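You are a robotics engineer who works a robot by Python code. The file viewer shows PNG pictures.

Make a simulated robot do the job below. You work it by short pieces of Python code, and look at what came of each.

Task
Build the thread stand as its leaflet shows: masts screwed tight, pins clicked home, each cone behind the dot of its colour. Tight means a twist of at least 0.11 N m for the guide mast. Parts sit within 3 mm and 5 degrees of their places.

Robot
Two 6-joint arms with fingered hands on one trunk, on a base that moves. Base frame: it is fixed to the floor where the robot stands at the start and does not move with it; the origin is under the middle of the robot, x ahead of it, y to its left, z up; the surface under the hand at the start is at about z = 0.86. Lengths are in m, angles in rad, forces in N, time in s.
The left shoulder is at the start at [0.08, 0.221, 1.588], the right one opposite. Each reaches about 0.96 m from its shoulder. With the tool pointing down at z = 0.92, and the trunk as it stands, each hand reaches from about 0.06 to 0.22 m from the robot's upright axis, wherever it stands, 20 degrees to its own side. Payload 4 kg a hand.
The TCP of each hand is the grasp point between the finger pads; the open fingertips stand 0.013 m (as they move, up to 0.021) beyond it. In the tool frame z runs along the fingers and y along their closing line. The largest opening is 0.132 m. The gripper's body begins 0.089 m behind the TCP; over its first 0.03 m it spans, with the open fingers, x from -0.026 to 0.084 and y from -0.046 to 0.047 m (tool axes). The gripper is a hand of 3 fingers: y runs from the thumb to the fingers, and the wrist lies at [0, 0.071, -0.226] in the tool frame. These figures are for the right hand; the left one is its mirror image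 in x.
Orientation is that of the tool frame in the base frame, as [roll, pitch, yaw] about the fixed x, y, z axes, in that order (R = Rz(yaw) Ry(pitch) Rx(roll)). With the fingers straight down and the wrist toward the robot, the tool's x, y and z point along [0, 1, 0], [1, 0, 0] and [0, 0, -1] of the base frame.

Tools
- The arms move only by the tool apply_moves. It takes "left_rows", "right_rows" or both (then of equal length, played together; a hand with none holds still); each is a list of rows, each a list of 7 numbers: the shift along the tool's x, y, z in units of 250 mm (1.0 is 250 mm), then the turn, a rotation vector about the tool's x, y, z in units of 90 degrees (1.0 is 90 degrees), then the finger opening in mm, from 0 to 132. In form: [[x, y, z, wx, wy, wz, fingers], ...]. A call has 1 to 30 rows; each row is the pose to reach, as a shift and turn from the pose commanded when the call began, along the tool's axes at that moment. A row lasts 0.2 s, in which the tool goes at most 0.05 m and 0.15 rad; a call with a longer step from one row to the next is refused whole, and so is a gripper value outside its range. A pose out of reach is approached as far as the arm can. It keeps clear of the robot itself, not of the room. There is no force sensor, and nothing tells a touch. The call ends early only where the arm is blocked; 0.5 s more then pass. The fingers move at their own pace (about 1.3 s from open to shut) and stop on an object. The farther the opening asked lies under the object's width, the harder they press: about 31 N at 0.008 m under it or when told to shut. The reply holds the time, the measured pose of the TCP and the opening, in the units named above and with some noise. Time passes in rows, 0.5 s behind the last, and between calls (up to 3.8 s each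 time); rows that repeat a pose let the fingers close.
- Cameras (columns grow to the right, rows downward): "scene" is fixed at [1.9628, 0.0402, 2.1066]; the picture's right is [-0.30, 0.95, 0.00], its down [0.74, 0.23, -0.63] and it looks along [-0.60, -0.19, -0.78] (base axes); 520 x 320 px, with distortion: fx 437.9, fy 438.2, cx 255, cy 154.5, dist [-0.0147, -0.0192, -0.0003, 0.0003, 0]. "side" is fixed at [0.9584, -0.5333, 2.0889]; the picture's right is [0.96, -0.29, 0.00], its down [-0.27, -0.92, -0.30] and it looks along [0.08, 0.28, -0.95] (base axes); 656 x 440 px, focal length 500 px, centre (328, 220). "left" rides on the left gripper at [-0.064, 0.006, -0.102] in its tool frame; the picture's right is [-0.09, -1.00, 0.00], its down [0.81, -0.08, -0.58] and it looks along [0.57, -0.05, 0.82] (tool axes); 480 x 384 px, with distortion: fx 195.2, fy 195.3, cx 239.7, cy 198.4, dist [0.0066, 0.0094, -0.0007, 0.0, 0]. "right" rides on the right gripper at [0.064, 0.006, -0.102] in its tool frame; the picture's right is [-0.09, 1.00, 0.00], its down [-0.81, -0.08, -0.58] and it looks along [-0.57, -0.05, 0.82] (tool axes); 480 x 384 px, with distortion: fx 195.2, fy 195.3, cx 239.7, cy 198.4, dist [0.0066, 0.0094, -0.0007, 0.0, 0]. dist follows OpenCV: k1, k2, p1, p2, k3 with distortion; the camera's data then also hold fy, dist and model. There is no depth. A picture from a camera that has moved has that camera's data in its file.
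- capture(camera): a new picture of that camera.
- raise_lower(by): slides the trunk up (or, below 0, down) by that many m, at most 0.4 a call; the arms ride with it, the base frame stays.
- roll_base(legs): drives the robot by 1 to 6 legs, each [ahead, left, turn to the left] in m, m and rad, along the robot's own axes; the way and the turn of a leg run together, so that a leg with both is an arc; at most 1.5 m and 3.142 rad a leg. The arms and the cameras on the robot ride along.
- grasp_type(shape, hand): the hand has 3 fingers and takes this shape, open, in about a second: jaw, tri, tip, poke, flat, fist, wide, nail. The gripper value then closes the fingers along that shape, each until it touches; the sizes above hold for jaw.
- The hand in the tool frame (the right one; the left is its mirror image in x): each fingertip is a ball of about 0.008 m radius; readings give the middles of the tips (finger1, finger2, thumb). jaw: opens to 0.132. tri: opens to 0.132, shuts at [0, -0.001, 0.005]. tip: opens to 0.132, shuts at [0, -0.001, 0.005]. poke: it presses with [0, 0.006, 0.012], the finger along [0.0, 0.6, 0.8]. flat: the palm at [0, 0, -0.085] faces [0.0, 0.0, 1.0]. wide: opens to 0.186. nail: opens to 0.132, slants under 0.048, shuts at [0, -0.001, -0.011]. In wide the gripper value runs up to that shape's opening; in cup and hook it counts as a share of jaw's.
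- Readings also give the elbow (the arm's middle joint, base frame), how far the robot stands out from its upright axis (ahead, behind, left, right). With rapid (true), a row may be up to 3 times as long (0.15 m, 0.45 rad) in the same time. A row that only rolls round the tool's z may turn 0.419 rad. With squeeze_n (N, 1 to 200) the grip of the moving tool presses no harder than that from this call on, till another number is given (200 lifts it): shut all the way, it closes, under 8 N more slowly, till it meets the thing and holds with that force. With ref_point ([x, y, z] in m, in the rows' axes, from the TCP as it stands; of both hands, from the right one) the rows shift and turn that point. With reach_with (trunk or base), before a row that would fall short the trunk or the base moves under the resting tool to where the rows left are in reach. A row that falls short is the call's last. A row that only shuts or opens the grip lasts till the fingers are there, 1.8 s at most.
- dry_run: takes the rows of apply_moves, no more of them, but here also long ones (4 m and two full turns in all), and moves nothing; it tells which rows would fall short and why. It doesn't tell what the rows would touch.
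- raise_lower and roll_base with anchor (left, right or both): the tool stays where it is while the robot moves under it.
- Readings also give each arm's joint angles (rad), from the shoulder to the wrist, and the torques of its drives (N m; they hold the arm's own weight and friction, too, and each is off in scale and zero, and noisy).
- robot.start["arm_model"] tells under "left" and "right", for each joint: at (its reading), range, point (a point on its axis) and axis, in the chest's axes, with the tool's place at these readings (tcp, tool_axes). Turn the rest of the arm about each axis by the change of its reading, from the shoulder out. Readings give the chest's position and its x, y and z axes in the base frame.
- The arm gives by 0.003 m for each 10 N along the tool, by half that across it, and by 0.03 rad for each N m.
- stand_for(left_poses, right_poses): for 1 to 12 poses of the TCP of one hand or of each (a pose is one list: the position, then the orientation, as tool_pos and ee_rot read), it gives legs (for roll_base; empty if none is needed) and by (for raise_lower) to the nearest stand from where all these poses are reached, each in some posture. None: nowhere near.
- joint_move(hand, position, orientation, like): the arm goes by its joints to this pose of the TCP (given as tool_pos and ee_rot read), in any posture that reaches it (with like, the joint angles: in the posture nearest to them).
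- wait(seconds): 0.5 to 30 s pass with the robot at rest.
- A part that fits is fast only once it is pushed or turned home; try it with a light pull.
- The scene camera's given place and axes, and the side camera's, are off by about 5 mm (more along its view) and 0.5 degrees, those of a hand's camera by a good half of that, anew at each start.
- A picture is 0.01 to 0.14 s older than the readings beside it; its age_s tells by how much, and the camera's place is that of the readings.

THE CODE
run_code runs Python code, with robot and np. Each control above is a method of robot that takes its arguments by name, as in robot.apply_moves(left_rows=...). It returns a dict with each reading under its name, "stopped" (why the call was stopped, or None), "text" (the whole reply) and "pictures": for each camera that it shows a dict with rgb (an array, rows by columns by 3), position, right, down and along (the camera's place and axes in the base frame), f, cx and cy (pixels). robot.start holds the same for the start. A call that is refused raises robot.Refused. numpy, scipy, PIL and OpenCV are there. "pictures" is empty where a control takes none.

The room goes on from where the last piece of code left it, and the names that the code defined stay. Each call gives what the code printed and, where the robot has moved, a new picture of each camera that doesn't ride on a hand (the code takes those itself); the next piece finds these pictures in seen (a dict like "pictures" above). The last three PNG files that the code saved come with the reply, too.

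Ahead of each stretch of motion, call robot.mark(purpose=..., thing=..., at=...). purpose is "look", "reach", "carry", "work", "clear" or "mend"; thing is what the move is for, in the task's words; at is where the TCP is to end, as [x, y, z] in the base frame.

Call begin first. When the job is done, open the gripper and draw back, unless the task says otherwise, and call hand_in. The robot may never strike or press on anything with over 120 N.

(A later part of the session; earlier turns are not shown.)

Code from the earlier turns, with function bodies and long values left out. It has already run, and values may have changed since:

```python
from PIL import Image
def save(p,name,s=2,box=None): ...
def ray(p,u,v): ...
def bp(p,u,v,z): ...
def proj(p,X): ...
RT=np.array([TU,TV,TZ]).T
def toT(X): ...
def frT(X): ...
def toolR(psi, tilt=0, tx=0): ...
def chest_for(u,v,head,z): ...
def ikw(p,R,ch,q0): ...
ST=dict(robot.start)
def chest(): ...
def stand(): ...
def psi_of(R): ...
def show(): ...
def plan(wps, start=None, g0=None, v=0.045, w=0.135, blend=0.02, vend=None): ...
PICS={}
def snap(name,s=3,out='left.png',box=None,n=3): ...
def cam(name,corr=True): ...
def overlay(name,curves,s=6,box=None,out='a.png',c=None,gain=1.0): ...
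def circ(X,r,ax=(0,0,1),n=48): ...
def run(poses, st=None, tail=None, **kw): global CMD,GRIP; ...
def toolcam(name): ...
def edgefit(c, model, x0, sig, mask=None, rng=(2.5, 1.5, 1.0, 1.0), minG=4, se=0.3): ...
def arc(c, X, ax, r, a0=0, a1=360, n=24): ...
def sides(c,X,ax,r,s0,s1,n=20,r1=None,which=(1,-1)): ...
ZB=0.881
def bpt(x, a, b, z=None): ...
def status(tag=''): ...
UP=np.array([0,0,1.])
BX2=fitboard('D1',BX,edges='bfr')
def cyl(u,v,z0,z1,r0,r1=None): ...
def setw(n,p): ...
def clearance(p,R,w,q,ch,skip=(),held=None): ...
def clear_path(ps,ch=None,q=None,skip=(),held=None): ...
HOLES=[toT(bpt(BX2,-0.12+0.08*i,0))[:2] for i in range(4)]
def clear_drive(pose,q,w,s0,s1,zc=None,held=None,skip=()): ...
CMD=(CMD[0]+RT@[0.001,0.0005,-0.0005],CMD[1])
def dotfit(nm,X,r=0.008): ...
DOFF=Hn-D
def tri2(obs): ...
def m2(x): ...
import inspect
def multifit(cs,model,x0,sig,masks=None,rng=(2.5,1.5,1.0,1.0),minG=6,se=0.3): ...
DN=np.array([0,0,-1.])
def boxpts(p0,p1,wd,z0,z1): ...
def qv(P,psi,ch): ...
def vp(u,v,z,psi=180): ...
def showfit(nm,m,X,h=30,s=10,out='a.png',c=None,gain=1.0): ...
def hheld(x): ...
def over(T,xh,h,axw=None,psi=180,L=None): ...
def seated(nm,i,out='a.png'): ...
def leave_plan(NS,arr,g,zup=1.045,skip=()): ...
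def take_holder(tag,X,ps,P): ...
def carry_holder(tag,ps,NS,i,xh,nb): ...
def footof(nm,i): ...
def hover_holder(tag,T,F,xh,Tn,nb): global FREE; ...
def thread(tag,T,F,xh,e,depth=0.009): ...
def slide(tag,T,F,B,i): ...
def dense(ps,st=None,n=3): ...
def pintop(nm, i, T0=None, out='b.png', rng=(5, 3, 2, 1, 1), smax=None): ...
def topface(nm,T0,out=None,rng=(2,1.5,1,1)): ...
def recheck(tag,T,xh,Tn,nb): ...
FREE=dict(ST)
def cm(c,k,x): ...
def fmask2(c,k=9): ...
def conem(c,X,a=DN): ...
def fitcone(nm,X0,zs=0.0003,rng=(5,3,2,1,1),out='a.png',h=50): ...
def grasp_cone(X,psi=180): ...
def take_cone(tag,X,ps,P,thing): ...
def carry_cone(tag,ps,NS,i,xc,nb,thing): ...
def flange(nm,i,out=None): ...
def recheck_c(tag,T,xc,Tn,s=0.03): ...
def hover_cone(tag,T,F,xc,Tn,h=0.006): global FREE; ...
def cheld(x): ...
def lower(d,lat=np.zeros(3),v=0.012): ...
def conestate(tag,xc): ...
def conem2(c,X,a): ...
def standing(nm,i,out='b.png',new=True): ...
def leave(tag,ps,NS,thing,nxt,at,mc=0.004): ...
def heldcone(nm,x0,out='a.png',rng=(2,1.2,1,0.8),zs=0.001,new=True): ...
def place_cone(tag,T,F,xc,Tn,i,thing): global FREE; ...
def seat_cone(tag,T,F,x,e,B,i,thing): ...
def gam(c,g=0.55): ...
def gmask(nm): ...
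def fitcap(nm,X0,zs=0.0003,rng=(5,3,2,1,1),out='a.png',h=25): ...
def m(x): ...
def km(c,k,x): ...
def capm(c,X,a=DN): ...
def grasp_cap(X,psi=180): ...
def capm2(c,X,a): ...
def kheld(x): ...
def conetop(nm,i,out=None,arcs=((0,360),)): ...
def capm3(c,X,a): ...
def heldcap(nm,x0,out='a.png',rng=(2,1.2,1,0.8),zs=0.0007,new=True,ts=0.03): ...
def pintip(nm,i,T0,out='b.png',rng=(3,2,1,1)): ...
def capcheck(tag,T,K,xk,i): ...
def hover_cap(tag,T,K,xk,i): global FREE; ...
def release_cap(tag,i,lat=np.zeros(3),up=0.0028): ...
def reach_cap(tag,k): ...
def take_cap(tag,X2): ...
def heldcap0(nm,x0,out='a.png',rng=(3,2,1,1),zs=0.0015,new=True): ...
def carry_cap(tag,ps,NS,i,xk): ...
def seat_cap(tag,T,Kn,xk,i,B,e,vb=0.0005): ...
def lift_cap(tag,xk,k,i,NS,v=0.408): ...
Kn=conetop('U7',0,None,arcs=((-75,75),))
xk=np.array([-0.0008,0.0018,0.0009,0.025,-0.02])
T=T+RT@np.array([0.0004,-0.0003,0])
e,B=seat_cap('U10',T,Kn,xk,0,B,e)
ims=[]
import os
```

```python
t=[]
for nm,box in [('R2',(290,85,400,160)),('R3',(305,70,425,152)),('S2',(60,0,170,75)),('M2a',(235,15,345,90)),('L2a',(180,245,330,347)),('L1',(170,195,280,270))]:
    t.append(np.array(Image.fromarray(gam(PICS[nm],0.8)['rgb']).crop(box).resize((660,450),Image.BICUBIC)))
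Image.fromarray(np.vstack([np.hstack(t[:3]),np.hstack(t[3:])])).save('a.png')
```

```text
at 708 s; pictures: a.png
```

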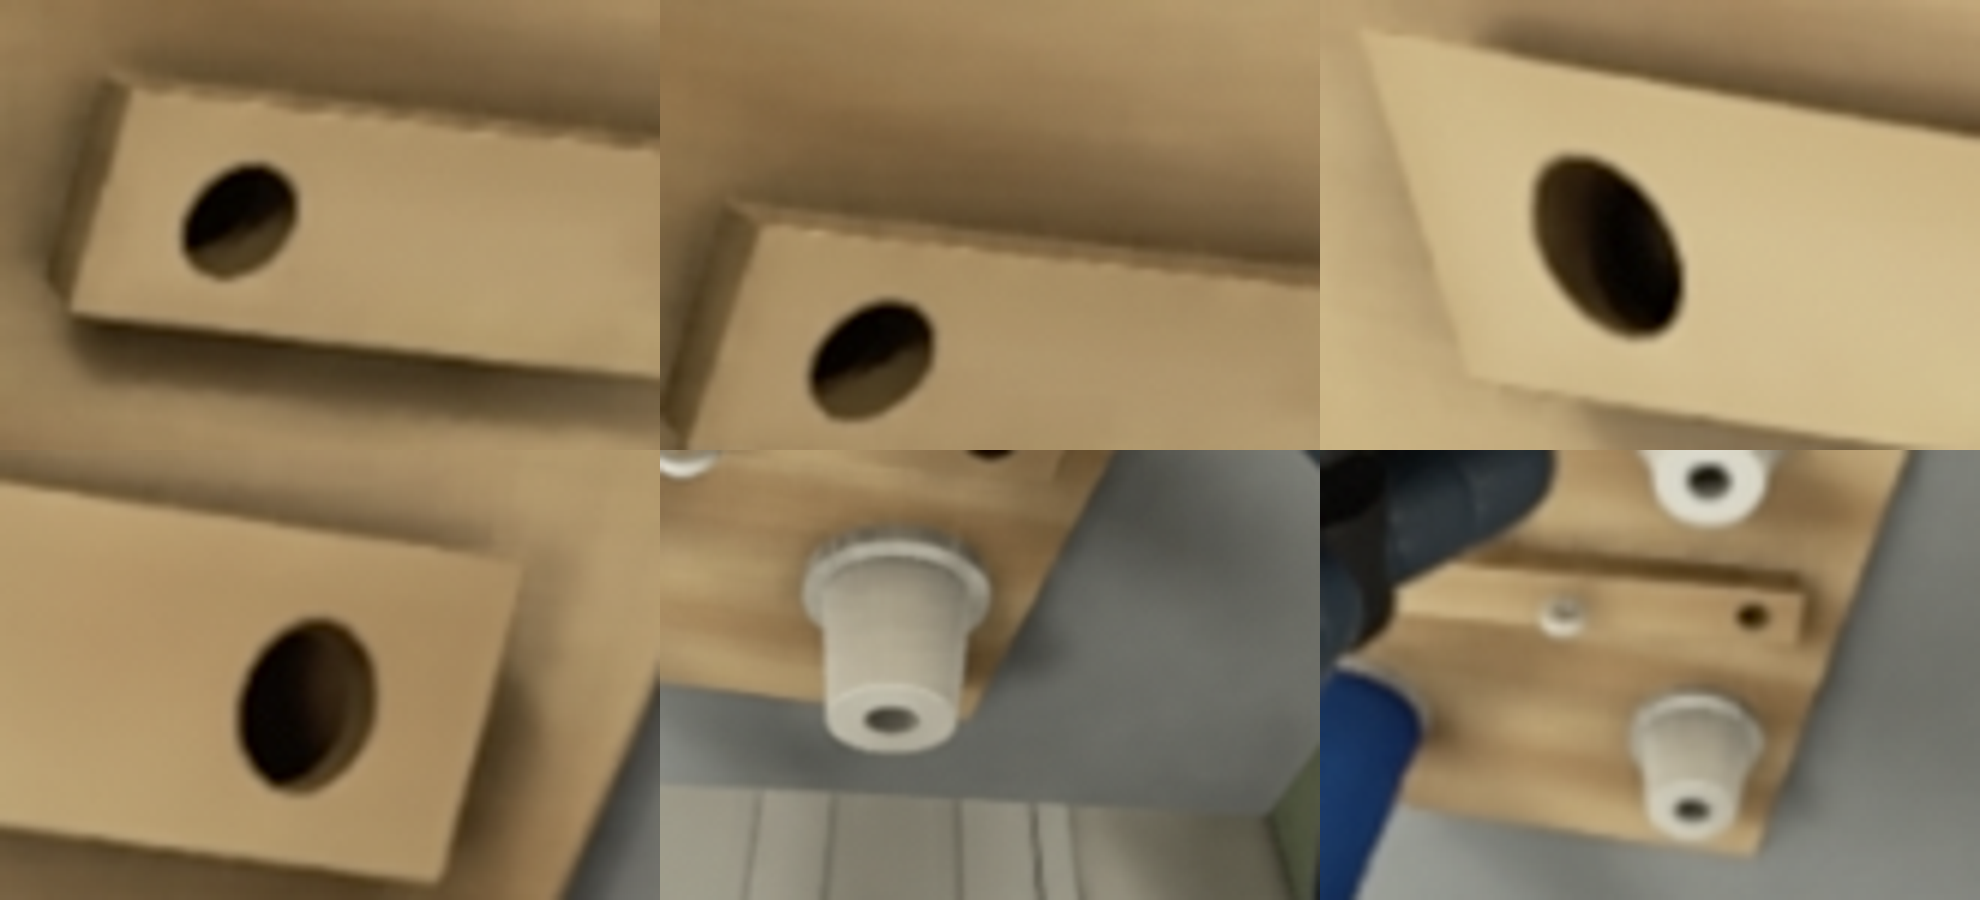

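```python
def holepx(nm,X,r=0.0055):
    c=cam(nm);m=lambda x:[arc(c,[x[0],x[1],X[2]],DN,x[2],0,360,28)]
    x,sd,info=edgefit(c,m,[X[0],X[1],r],[.005,.005,.001],gmask(nm),rng=(6,4,2,1,1));Y=np.array([x[0],x[1],X[2]]);return proj(c,Y),x[2],info,Y
for nms,uv in [(('R1','R2','R3','R7'),(0.8825,0.231)),(('S1','S2','S3'),(0.8825,0.231)),(('M1','M2a'),(1.2425,0.2236)),(('L1','L2a'),(1.2425,0.2236))]:
    obs=[]
    for nm in nms:
        p,r,info,Y=holepx(nm,frT([*uv,0.879]));print(nm,toT(Y),round(r,4),info)
        if info[0]>20: obs.append((nm,*p))
    if len(obs)>1: print('  ->',tri2(obs))
c=cam('R2');px=lambda a,b:(290+(a+.5)/6-.5,85+(b+.5)/6-.5)
for zt in (0.877,0.879,0.881):
    A_=bp(c,*px(132,88),zt);B_=bp(c,*px(72,315),zt);o=[]
    for top,q in ((A_,px(110,73)),(B_,px(48,275))):
        r=ray(c,*q);s=((top-c['position'])[:2]@r[:2])/(r[:2]@r[:2]);o.append(round(float((c['position']+s*r)[2]),4))
    print(zt,toT(A_),toT(B_),'width',np.linalg.norm(A_-B_).round(4),'bottom z',o)
```

```text
R1 [0.8828 0.2301 0.879 ] 0.0051 (28, 28, 0.05)
R2 [0.8825 0.2308 0.879 ] 0.0057 (28, 28, 0.12)
R3 [0.8829 0.2307 0.879 ] 0.0058 (28, 28, 0.15)
R7 [0.8835 0.2305 0.879 ] 0.0058 (28, 28, 0.1)
  -> (array([0.8826, 0.2309, 0.8798]), [array([-0.03, -0.02]), array([0.7 , 0.23]), array([0.18, 0.14]), array([-0.78, -0.31])])
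S1 [0.8825 0.231  0.879 ] 0.0055 (0, 28, None)
S2 [0.8826 0.2305 0.879 ] 0.0058 (28, 28, 0.07)
S3 [0.8822 0.2303 0.879 ] 0.0058 (28, 28, 0.14)
  -> (array([0.8844, 0.2305, 0.8825]), [array([0.06, 0.08]), array([-0.08, -0.09])])
M1 [1.2374 0.2228 0.879 ] 0.0002 (24, 28, 0.4)
M2a [1.2425 0.2227 0.879 ] 0.0058 (28, 28, 0.14)
  -> (array([1.2398, 0.2231, 0.8803]), [array([1.23, 0.42]), array([-4.68, -1.71])])
L1 [1.2402 0.2311 0.879 ] 0.0043 (20, 28, 0.32)
L2a [1.2431 0.2223 0.879 ] 0.0056 (28, 28, 0.11)
0.877 [0.8683 0.2419 0.877 ] [0.8686 0.2193 0.877 ] width 0.0226 bottom z [0.8686, 0.8634]
0.879 [0.8676 0.2421 0.879 ] [0.8679 0.2198 0.879 ] width 0.0223 bottom z [0.8708, 0.8656]
0.881 [0.8669 0.2423 0.881 ] [0.8673 0.2204 0.881 ] width 0.0219 bottom z [0.8729, 0.8678]
at 708 s; pictures: none, as the robot has not moved
```

```python
BAR=np.array([1.0627,0.2266]);MID=np.array([0.3052,0.5068])
def q90(P,psi,ch):
    R=toolR(psi);W=frT(P)+R@np.array([0,0.071,-0.226]);loc=ch[1].T@(W-ch[0]);a=np.arctan2(loc[1]-0.221,loc[0]-0.074)
    q,e=ikw(frT(P),R,ch,np.array([a,0.5,0,0.9,0.1,-1.7,0.2 if psi<180 else 3.0]));return (np.round(q[[0,3,4,5,6]],2).tolist() if e<1e-4 else None)
for zc in (1.53,1.55,1.57):
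    print('chest',zc)
    for du in (0.04,0.12,0.2):
        ch=chest_for(MID[0]-du,-0.33,10,zc);print('  masts du',du,[q90([*MID,z],90,ch) for z in (1.075,1.12)])
    for du in (0.04,0.15,0.25):
        ch=chest_for(BAR[0]-du,-0.33,10,zc);print('  bar du',du,[q90([*BAR,z],89,ch) for z in (0.881,0.93)])
for du in (-0.1,-0.2):
    ch=chest_for(MID[0]-du,-0.33,10,1.57);print('  psi270 masts du',du,[q90([*MID,z],270,ch) for z in (1.075,1.12)])
```

```text
chest 1.53
  masts du 0.04 [[1.4, 0.49, -0.01, -2.2, -0.0], [1.4, 0.69, -0.01, -2.36, -0.0]]
  masts du 0.12 [[1.28, 0.38, 0.08, -2.14, 0.14], [1.28, 0.63, 0.1, -2.33, 0.16]]
  masts du 0.2 [None, [1.17, 0.37, 0.18, -2.18, 0.28]]
  bar du 0.04 [[1.4, 1.49, -0.02, -2.23, -0.02], [1.4, 1.64, -0.02, -2.38, -0.03]]
  bar du 0.15 [[1.13, 1.44, 0.2, -2.2, 0.31], [1.13, 1.59, 0.22, -2.34, 0.35]]
  bar du 0.25 [[0.91, 1.3, 0.34, -2.11, 0.55], [0.91, 1.46, 0.38, -2.25, 0.62]]
chest 1.55
  masts du 0.04 [[1.4, 0.27, -0.0, -2.05, -0.0], [1.4, 0.62, -0.01, -2.3, -0.0]]
  masts du 0.12 [None, [1.28, 0.55, 0.09, -2.26, 0.15]]
  masts du 0.2 [None, None]
  bar du 0.04 [[1.4, 1.41, -0.02, -2.17, -0.02], [1.4, 1.58, -0.02, -2.32, -0.03]]
  bar du 0.15 [[1.13, 1.36, 0.19, -2.14, 0.3], [1.13, 1.53, 0.21, -2.28, 0.33]]
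  bar du 0.25 [[0.91, 1.22, 0.33, -2.05, 0.53], [0.91, 1.4, 0.36, -2.19, 0.59]]
chest 1.57
  masts du 0.04 [None, [1.4, 0.52, -0.01, -2.22, -0.0]]
  masts du 0.12 [None, [1.28, 0.43, 0.09, -2.17, 0.14]]
  masts du 0.2 [None, None]
  bar du 0.04 [[1.4, 1.34, -0.02, -2.11, -0.02], [1.4, 1.52, -0.02, -2.26, -0.03]]
  bar du 0.15 [[1.13, 1.29, 0.18, -2.08, 0.28], [1.13, 1.47, 0.2, -2.22, 0.32]]
  bar du 0.25 [[0.91, 1.14, 0.32, -1.99, 0.51], [0.91, 1.33, 0.35, -2.14, 0.56]]
  psi270 masts du -0.1 [[1.66, 1.31, 0.18, -1.13, 2.86], [1.65, 1.4, 0.17, -1.25, 2.88]]
  psi270 masts du -0.2 [[1.82, 1.14, 0.3, -1.1, 2.67], [1.82, 1.24, 0.28, -1.22, 2.71]]
at 708 s; pictures: none, as the robot has not moved
```

```python
print({k:ST[k] for k in ST if 'right_tool' in k or 'stands out' in k or 'right_elbow' in k or 'upright' in k});print([k for k in ST if k not in('pictures','text')])
print('right TCP(T)',toT(np.array(ST['right_tool_pos'])),'stand',stand())
c=cam('U1')
for n,(a,b) in {'cab/wall':(903,845),'cab front':(975,1090),'stool foot1':(1218,806),'stool foot2':(1258,742),'stool foot3':(1378,737),'wall':(760,832),'wall2':(1300,866)}.items(): print(n,toT(bp(c,a/3,b/3,0.0)))
pr=robot.capture(camera='right')['pictures']['right'];Image.fromarray(pr['rgb']).resize((960,768),Image.BICUBIC).save('a.png')
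Image.fromarray(PICS['M1']['rgb']).resize((1200,960),Image.BICUBIC).save('b.png')
Image.fromarray(PICS['A3']['rgb']).resize((1200,960),Image.BICUBIC).save('c.png')
```

```text
{'right_tool_pos': [0.5706, -1.0325, 0.9699], 'right_elbow': [0.3405, -0.9178, 1.3146], 'stands out': [0.735, 0.29, 0.806, 0.354]}
['stopped', 'clock', 'left_tool_pos', 'left_ee_rot', 'left_grip_width', 'left_shape', 'left_fingertips', 'left_joint angles', 'left_joint torques', 'left_elbow', 'right_tool_pos', 'right_ee_rot', 'right_grip_width', 'right_shape', 'right_fingertips', 'right_joint angles', 'right_joint torques', 'right_elbow', "left joints allow a turn about the tool's z of", 'trunk travel left (down, up)', 'robot x, y, heading', 'stands out', 'chest position', 'chest axes']
right TCP(T) [ 0.65   -0.5237  0.9699] stand (np.float64(-0.005314586994203901), np.float64(-0.3303959521015369), np.float64(10.862518954955032))
cab/wall [ 2.0121 -1.3608  0.    ]
cab front [ 3.0667 -3.7872  0.    ]
stool foot1 [ 2.9468 -1.0465  0.    ]
stool foot2 [ 2.8886 -0.7448  0.    ]
stool foot3 [ 3.1936 -0.6922  0.    ]
wall [ 1.5086 -1.3282  0.    ]
wall2 [ 3.4033 -1.3435  0.    ]
at 708 s; pictures: a.png, b.png, c.png
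```

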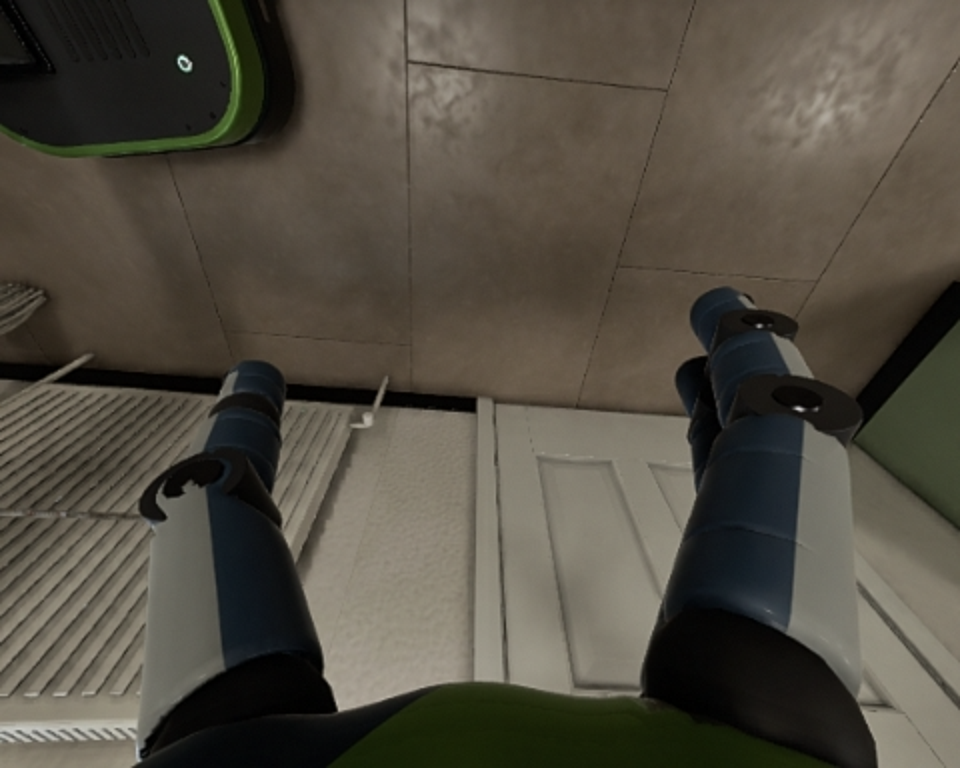

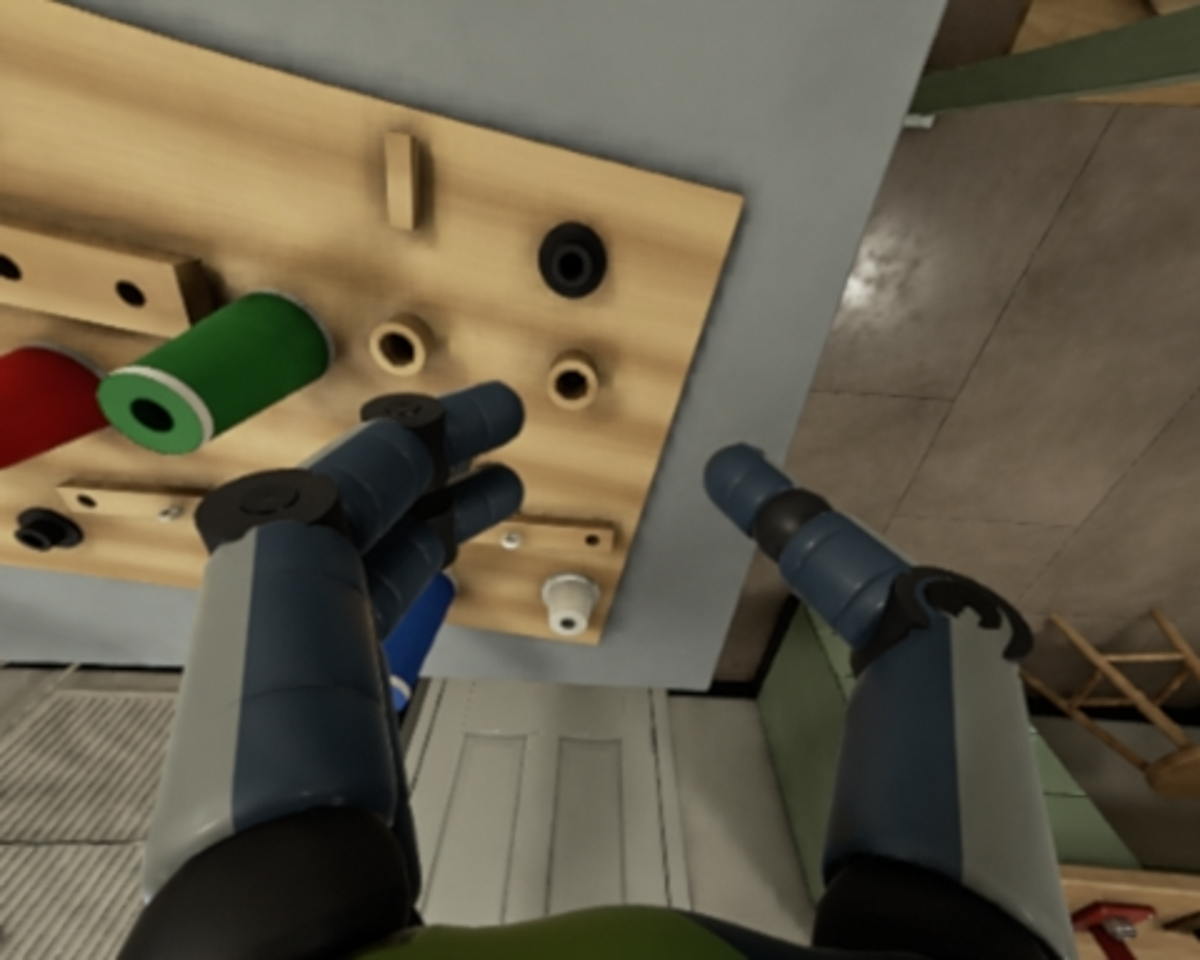

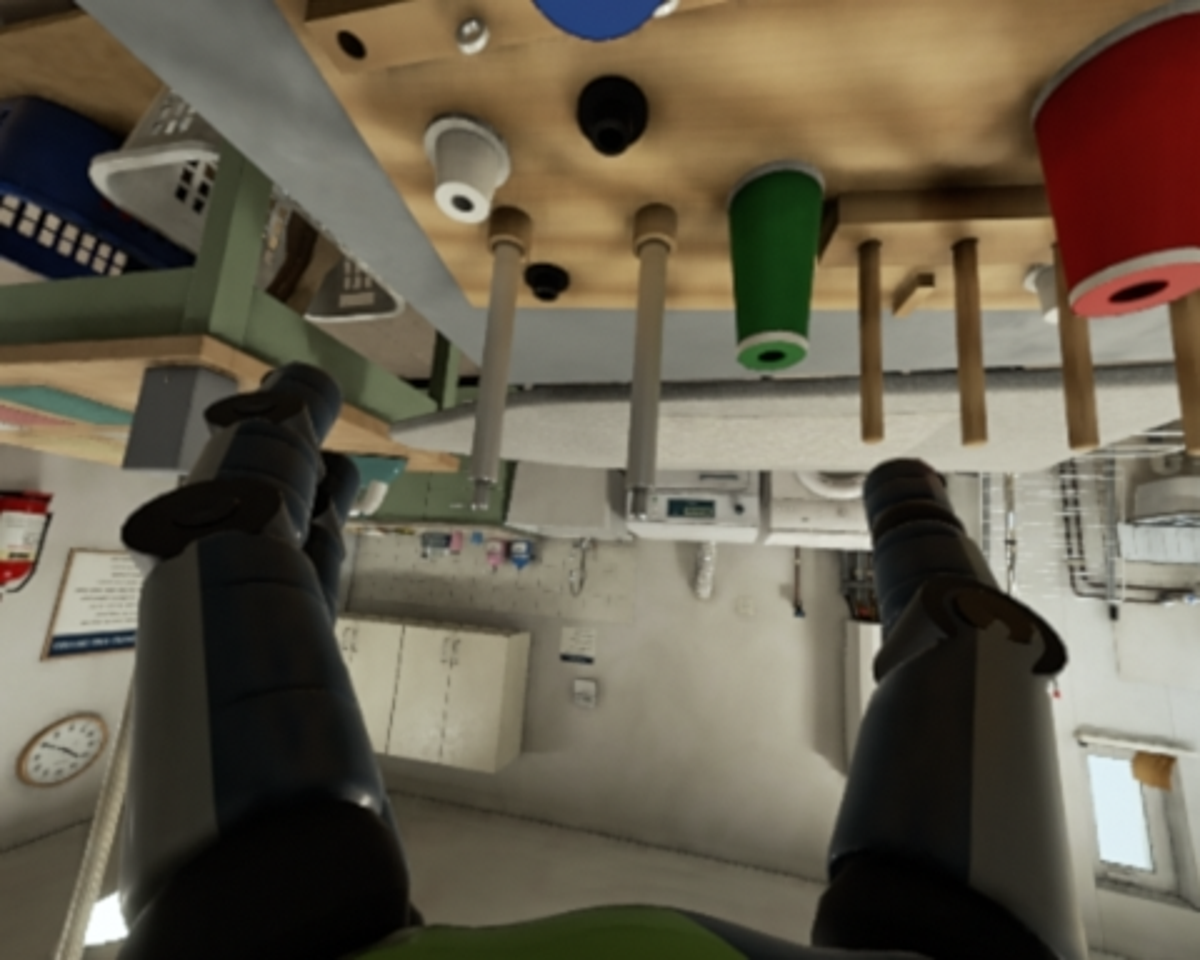

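```python
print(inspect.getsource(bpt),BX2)
def dots(nm,show_=False):
    c=cam(nm);o={}
    for i in range(4):
        X=frT([*HOLES[i][:2],ZB])-DOFF
        if (X-c['position'])@c['along']<0.03: continue
        uv=proj(c,X)
        if not(8<uv[0]<472 and 8<uv[1]<376): continue
        D,r,info=dotfit(nm,X)
        if info[0]>=31 and info[2]<0.25 and 0.0072<r<0.0087: o[i]=D
    return o
for nm in ['J0','J5','J6','K3b','L3b','M3b','N0','N4b','Q3b','I7']:
    o=dots(nm);s=''
    if len(o)>1:
        P_=np.array([toT(o[i])[:2] for i in o]);k=np.array(list(o));d=np.polyfit(k,P_,1);s='pitch %.4f yaw %.2f centre %s'%(np.linalg.norm(d[0]),np.degrees(np.arctan2(d[0][1],d[0][0])),(d[1]+1.5*d[0]).round(4))
    print(nm,list(o),s)
t=[]
for nm,X in [('J0',(0.1255,0.505,1.075)),('I7',(0.485,0.5085,1.07)),('I1',(0.485,0.5085,1.07))]:
    c=cam(nm);uv=proj(c,frT(X)).astype(int);h=36 if nm=='J0' else 18;t.append(overlay(nm,[circ(frT([*X[:2],1.081]),0.005),circ(frT([*X[:2],1.064]),0.009)],288//h,(uv[0]-h,uv[1]-h,uv[0]+h,uv[1]+h),None))
Image.fromarray(np.hstack(t)).save('a.png')
```

```text
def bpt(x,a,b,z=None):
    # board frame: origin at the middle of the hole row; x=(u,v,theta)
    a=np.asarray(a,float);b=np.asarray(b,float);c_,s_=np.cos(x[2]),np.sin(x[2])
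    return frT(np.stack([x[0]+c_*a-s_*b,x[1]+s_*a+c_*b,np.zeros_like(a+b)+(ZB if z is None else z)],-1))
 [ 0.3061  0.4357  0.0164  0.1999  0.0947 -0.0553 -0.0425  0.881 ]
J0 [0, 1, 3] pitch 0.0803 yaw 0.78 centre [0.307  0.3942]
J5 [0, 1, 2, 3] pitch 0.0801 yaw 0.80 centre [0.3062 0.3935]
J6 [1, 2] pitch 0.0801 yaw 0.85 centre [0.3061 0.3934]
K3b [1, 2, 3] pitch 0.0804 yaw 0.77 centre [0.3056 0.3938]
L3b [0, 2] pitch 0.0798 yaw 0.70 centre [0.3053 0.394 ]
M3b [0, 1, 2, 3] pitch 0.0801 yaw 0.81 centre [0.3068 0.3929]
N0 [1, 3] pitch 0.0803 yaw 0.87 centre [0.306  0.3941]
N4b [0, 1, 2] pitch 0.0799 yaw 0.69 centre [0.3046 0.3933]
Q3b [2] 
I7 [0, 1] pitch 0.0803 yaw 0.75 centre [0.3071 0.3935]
at 708 s; pictures: a.png
```

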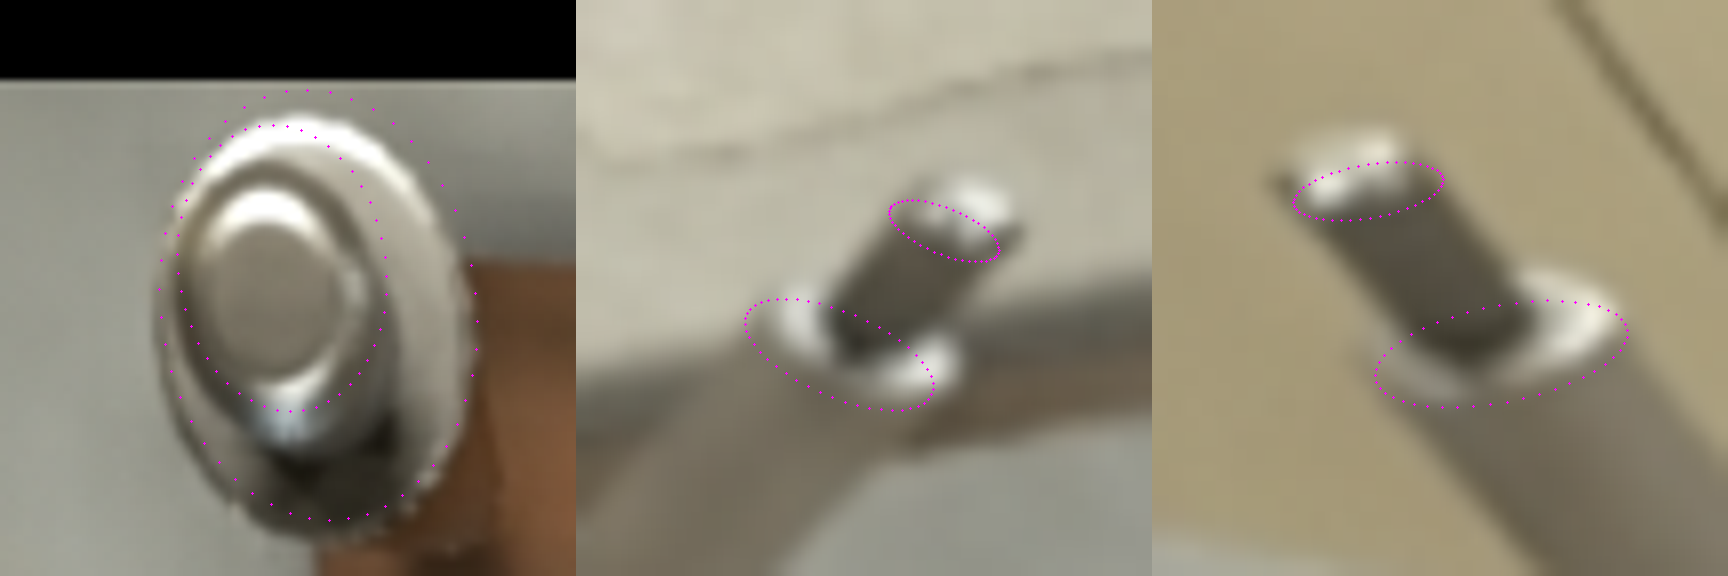

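```python
YB=np.radians(0.78);DC=np.array([0.3061,0.3937]);eb=np.array([np.cos(YB),np.sin(YB)]);nb_=np.array([-eb[1],eb[0]])
MID=DC+0.1124*nb_;M1,M2=MID-0.18*eb,MID+0.18*eb;ZSH=1.0655;ZPT=1.0835;print(M1,M2)
for n,m_ in (('mast1',M1),('mast2',M2)): setw(n,np.vstack([cyl(*m_,ZB,ZSH,0.009),cyl(*m_,ZSH,ZPT,0.005)]))
setw('bar',boxpts((0.8676,0.2309),(1.2578,0.2222),0.022,0.867,0.879))
NS=(1.10,-0.33,10)
ps=leave_plan(NS,vp(1.27,0.41,1.06),38)
ch2=chest_for(*NS,1.57);st=vp(1.27,0.41,1.06);q=qv([1.27,0.41,1.06],180,ch2)
Pb,Rb=vp(*BAR,0.881,268.7)
ps2=plan([(Pb+0.07*UP,Rb,38),(Pb+0.025*UP,Rb,38)],start=st,g0=38,blend=0.02)
print(clear_path(ps2+[(Pb,Rb,38)],ch2,q,skip=('bar',)))
```

```text
[0.1246 0.5036] [0.4846 0.5085]
{'n': 3, 'err': 0.0, 'margin': 0.31, 'q4': 1.28, 'clear': (0.0139, 'q1'), 'at': 0} (0.0305, 'q2', np.float64(0.12)) hov [0.1535 0.4121 1.06  ]
({'n': 15, 'err': 0.0, 'margin': 0.16, 'q4': 1.5, 'clear': (0.0872, 'sockA'), 'at': 8}, array([ 1.7056, -0.2735,  0.    ,  1.6833,  0.304 , -0.7625,  2.6578]))
at 708 s; pictures: none, as the robot has not moved
```

```python
import inspect
NS=(1.10,-0.33,10)
ps=leave_plan(NS,vp(1.27,0.41,1.06),38)
leave('V',ps,NS,"cap","guide bar",frT([*BAR,0.881]),mc=0.003)
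print(stand(),chest())
save(PICS['V1'],'V1.png',2)
```

```text
{'n': 3, 'err': 0.0, 'margin': 0.31, 'q4': 1.28, 'clear': (0.0139, 'q1'), 'at': 0} (0.0305, 'q2', np.float64(0.12)) hov [0.1535 0.4121 1.06  ]
t 715.8 TCP(T) [1.2542 0.4054 1.0601] psi -179.8 z(T) [-0.0016 -0.002  -1.    ] grip 0.0393 stand [ 1.095 -0.336  9.888] chest z 1.5708
  q [1.299, 0.368, 0.0, 1.468, 0.702, -1.71, 1.817] tau [1.71, 17.38, -0.32, 6.57, 0.15, 0.55, -0.03]
(np.float64(1.0951388284093864), np.float64(-0.33576722072012394), np.float64(9.888490703232636)) (array([ 1.0554, -1.061 ,  1.5708]), array([[ 0.9592,  0.2827,  0.0019],
       [-0.2827,  0.9592,  0.0004],
       [-0.0017, -0.0009,  1.    ]]))
at 716 s; pictures: scene, side, V1.png
```

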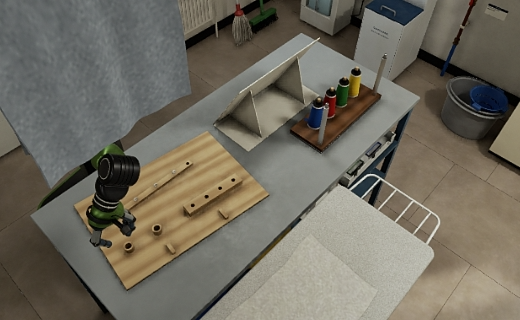

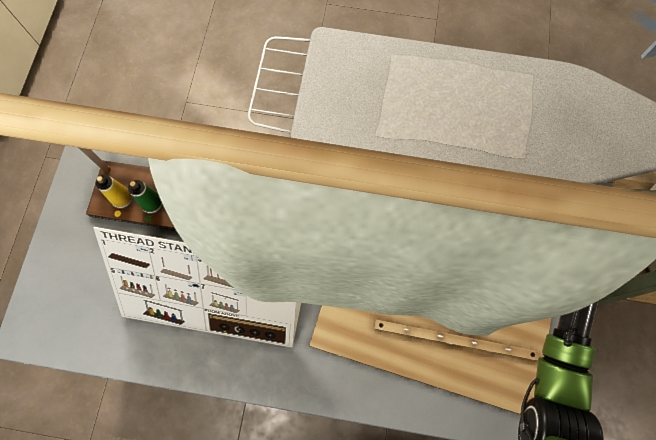

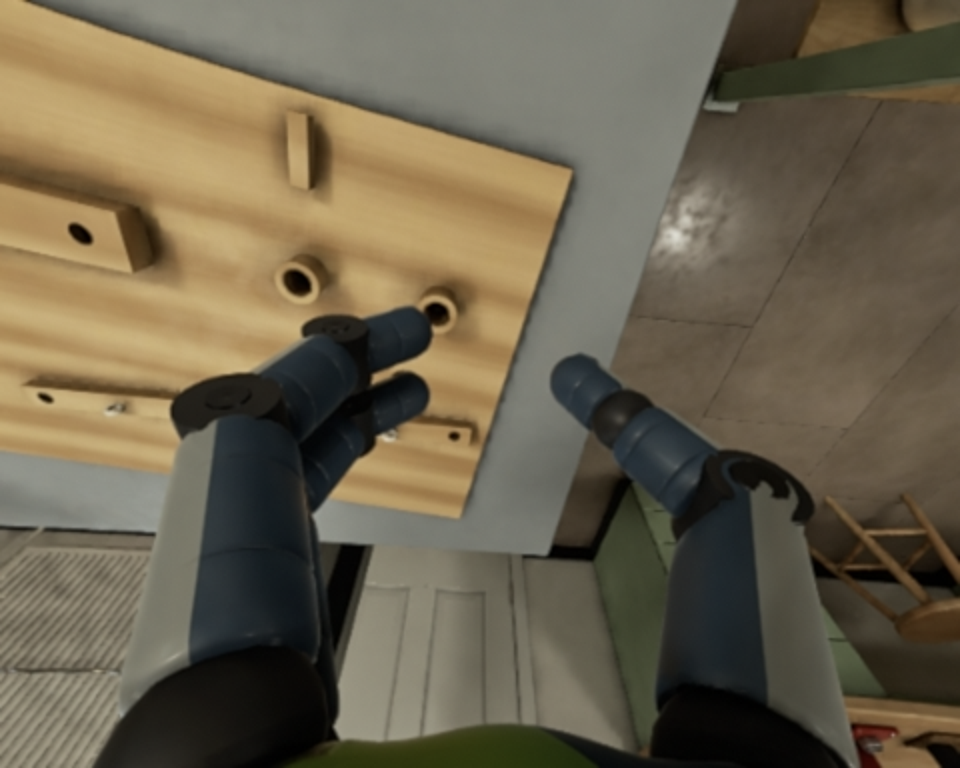

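```python
Pb,Rb=vp(*BAR,0.881,268.7)
ps=plan([(Pb+0.07*UP,Rb,38),(Pb+0.025*UP,Rb,38)],start=CMD,blend=0.02)
info,q=clear_path(dense(ps));print(info,np.round(q,2))
print(len(ps))
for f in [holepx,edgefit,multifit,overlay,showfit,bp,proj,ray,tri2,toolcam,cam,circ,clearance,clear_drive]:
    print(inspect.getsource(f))
print(FREE if 'FREE' in globals() else None)
```

```text
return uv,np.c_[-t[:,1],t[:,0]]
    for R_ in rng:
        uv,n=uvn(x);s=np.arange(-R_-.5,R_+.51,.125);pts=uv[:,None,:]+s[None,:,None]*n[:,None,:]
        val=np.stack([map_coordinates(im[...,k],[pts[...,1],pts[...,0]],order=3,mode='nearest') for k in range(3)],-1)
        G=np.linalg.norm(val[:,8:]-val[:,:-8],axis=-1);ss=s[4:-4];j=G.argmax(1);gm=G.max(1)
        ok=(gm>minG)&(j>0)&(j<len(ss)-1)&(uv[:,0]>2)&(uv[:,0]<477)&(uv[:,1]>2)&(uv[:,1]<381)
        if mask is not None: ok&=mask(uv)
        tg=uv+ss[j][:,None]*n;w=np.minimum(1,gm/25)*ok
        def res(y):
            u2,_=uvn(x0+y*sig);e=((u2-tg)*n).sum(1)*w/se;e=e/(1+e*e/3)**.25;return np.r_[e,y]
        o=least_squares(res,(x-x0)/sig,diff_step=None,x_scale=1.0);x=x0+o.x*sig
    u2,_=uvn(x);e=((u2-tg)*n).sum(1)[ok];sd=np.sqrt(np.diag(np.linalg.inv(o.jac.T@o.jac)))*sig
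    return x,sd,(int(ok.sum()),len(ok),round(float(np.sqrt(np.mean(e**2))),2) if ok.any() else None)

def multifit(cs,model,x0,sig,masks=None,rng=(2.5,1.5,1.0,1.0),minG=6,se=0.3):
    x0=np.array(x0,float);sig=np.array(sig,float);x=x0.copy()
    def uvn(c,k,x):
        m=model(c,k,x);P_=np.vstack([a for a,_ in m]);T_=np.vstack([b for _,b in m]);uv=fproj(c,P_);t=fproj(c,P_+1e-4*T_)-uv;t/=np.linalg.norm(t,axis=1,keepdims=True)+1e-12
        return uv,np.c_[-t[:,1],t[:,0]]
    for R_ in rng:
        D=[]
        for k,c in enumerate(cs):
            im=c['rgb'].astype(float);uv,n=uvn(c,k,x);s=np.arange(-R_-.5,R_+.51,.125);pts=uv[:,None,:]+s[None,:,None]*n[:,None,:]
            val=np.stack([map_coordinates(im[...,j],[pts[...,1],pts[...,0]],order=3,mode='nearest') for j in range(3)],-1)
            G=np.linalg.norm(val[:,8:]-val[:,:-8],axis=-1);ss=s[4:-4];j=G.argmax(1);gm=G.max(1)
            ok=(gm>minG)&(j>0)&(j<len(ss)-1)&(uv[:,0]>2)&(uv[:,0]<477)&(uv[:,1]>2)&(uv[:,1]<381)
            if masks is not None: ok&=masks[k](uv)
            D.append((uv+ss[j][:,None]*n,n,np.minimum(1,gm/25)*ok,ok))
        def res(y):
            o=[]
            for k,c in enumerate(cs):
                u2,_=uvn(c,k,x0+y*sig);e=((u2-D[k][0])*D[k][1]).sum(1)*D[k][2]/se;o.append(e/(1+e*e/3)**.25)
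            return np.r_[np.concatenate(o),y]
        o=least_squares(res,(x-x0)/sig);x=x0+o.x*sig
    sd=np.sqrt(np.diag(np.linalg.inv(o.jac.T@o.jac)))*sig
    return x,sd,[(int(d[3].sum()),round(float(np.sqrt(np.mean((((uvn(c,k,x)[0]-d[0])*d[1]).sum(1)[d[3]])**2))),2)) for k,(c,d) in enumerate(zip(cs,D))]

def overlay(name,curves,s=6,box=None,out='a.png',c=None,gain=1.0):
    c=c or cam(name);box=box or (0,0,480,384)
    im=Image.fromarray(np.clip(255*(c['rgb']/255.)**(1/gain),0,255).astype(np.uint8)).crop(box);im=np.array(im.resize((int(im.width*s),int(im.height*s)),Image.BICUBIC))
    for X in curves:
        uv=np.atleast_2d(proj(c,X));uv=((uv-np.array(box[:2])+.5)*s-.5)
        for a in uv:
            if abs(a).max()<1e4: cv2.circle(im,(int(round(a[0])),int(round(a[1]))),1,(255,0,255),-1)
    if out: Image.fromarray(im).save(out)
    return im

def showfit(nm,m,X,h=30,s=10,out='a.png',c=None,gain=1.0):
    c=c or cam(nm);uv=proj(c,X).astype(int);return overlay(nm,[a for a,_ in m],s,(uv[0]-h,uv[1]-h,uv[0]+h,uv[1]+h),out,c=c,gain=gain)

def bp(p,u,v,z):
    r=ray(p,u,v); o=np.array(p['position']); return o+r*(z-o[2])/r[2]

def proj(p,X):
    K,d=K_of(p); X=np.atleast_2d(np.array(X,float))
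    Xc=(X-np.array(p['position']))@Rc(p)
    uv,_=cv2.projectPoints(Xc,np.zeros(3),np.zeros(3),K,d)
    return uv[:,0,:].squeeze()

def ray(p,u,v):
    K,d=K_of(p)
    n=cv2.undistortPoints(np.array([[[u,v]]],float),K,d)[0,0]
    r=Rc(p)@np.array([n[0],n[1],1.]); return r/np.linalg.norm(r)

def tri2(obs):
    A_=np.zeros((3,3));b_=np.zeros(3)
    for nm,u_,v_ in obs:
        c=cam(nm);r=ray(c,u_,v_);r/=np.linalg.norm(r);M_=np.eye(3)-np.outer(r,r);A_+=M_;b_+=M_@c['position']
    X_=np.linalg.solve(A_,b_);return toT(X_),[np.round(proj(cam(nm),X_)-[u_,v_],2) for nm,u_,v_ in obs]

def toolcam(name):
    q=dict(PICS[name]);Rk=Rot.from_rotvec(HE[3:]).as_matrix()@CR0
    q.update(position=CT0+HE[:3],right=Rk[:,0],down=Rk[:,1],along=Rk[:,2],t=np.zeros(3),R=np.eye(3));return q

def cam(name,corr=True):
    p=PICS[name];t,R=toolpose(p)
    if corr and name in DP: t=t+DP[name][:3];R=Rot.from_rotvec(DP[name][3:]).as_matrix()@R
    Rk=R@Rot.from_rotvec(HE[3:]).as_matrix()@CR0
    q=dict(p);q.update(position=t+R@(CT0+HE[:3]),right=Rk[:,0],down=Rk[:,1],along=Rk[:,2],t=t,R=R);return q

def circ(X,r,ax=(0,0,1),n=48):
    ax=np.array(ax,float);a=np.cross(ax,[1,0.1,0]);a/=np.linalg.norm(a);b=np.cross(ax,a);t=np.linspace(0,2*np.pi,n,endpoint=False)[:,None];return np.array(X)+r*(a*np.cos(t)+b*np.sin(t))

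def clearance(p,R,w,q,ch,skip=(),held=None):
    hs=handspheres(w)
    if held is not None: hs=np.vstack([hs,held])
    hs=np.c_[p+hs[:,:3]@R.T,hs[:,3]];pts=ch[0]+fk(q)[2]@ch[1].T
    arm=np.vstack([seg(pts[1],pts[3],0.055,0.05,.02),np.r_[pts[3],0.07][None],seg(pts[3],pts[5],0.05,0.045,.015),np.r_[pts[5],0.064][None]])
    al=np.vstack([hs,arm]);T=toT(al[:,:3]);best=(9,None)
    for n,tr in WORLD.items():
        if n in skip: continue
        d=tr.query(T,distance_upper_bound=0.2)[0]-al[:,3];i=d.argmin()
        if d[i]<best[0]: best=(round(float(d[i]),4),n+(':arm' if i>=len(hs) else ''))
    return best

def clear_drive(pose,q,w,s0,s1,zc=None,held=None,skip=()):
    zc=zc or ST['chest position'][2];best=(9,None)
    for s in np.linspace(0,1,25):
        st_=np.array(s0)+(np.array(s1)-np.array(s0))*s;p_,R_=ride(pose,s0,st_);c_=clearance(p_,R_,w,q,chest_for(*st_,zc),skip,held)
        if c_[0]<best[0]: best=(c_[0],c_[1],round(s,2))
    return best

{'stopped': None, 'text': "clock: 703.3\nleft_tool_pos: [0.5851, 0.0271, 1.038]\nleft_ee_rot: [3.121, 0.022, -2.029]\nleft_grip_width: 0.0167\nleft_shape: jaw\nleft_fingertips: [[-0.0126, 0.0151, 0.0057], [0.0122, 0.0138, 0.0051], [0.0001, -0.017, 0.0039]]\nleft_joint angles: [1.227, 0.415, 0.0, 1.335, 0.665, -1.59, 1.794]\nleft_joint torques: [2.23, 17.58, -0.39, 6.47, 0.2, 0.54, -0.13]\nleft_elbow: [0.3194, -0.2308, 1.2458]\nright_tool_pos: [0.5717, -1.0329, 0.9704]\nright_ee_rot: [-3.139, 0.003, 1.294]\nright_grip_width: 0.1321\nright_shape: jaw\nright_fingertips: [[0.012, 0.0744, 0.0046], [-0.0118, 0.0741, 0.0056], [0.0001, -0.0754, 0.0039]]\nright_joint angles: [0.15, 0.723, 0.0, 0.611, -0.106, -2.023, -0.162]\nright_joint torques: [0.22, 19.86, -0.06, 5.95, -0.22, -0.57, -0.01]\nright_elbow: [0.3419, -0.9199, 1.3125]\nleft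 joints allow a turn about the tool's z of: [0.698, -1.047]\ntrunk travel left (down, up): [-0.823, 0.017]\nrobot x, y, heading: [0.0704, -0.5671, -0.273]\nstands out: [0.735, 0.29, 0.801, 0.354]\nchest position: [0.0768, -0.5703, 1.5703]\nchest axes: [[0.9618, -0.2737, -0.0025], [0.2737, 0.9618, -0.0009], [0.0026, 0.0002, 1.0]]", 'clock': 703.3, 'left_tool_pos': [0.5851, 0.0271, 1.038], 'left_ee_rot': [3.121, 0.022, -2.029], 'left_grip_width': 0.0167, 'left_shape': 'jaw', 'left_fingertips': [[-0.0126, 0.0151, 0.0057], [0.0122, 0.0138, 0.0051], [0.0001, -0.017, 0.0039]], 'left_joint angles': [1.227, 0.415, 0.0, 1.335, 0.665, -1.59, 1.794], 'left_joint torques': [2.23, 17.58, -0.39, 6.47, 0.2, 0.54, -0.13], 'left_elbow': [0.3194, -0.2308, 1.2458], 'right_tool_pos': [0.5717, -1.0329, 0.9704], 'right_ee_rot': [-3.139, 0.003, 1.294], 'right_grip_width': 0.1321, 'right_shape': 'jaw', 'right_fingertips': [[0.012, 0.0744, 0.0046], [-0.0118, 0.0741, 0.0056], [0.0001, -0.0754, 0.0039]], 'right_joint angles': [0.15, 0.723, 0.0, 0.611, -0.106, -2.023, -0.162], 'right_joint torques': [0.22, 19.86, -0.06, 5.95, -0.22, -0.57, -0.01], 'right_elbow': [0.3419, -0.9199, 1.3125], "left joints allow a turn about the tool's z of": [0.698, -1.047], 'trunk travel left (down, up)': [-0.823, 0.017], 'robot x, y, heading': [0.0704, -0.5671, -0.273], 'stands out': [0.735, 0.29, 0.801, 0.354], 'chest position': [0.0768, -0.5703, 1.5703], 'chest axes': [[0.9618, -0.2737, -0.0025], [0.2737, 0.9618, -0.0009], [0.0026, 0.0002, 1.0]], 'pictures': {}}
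at 716 s; pictures: none, as the robot has not moved
```

```python
info,q=clear_path(dense(ps));print(info,np.round(q,2),len(ps))
for p,R,g in ps: print(toT(p),round(psi_of(R),1),g)
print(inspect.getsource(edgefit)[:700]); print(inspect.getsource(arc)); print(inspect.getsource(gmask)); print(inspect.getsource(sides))
```

```text
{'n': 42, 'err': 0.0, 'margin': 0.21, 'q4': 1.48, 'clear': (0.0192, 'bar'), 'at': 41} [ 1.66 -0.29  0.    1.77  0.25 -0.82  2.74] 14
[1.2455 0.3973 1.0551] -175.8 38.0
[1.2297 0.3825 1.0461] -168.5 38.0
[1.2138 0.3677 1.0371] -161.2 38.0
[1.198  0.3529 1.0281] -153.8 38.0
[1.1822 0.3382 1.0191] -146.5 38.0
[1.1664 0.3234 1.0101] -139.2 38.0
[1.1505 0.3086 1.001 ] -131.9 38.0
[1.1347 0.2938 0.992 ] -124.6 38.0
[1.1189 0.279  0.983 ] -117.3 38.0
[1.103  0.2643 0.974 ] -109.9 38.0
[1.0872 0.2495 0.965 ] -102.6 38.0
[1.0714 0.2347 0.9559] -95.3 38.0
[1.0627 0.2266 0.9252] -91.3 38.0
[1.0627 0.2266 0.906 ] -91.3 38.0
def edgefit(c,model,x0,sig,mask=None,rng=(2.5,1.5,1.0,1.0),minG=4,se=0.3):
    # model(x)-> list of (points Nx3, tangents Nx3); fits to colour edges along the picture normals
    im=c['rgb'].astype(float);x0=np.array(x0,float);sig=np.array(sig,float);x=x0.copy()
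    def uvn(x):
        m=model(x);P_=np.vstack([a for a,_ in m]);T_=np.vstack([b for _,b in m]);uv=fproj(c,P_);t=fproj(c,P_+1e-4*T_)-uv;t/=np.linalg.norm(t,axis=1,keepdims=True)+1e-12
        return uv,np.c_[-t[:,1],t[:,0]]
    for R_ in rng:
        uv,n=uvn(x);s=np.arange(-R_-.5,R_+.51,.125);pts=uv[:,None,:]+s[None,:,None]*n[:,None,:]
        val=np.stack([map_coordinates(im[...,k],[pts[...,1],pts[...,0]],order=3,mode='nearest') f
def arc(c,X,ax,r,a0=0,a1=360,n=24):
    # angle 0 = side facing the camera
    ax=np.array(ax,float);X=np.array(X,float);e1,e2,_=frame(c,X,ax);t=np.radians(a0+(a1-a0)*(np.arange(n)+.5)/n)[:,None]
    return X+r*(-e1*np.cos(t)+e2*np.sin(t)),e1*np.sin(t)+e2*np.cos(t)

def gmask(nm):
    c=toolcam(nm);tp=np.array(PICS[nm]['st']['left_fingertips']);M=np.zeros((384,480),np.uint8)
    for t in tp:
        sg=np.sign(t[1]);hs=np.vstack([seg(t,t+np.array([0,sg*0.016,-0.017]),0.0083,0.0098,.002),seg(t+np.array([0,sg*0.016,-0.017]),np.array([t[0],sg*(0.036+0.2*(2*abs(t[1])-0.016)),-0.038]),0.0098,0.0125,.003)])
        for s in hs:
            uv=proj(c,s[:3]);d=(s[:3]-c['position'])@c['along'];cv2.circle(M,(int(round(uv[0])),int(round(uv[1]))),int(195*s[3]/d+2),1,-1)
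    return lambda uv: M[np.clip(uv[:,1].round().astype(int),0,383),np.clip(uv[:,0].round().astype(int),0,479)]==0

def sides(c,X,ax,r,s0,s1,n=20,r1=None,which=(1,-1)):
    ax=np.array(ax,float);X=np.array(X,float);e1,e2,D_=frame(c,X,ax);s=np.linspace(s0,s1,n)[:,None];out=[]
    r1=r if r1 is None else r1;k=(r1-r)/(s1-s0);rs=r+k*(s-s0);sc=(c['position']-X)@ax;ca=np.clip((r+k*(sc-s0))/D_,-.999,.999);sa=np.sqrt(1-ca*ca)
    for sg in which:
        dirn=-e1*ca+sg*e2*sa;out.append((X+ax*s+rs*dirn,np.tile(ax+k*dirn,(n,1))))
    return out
at 716 s; pictures: none, as the robot has not moved
```

```python
robot.mark(purpose="reach",thing="guide bar",at=list(map(float,Pb)))
run(ps,CMD);status();show()
snap('V2',s=2,out='V2.png')
```

```text
psi -91.4 TCP [1.0636 0.229  0.9041] lag mm [ 0.9  2.4 -1.9] rot lag [ 0.0005  0.004  -0.0017] tau [6.53, -0.26, 0.76, -0.06] w 0.0393 tips [[-11.4, 27.4, 5.1], [11.4, 27.6, 5.6], [-0.4, -27.9, 4.3]]
t 720.0 TCP(T) [1.0636 0.229  0.9041] psi -91.4 z(T) [-0.004   0.0005 -1.    ] grip 0.0393 stand [ 1.095 -0.336  9.888] chest z 1.5711
  q [1.669, -0.276, 0.0, 1.756, 0.26, -0.822, 2.728] tau [1.84, 4.91, -0.39, 6.53, -0.26, 0.76, -0.06]
at 720 s; pictures: scene, side, V2.png
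```

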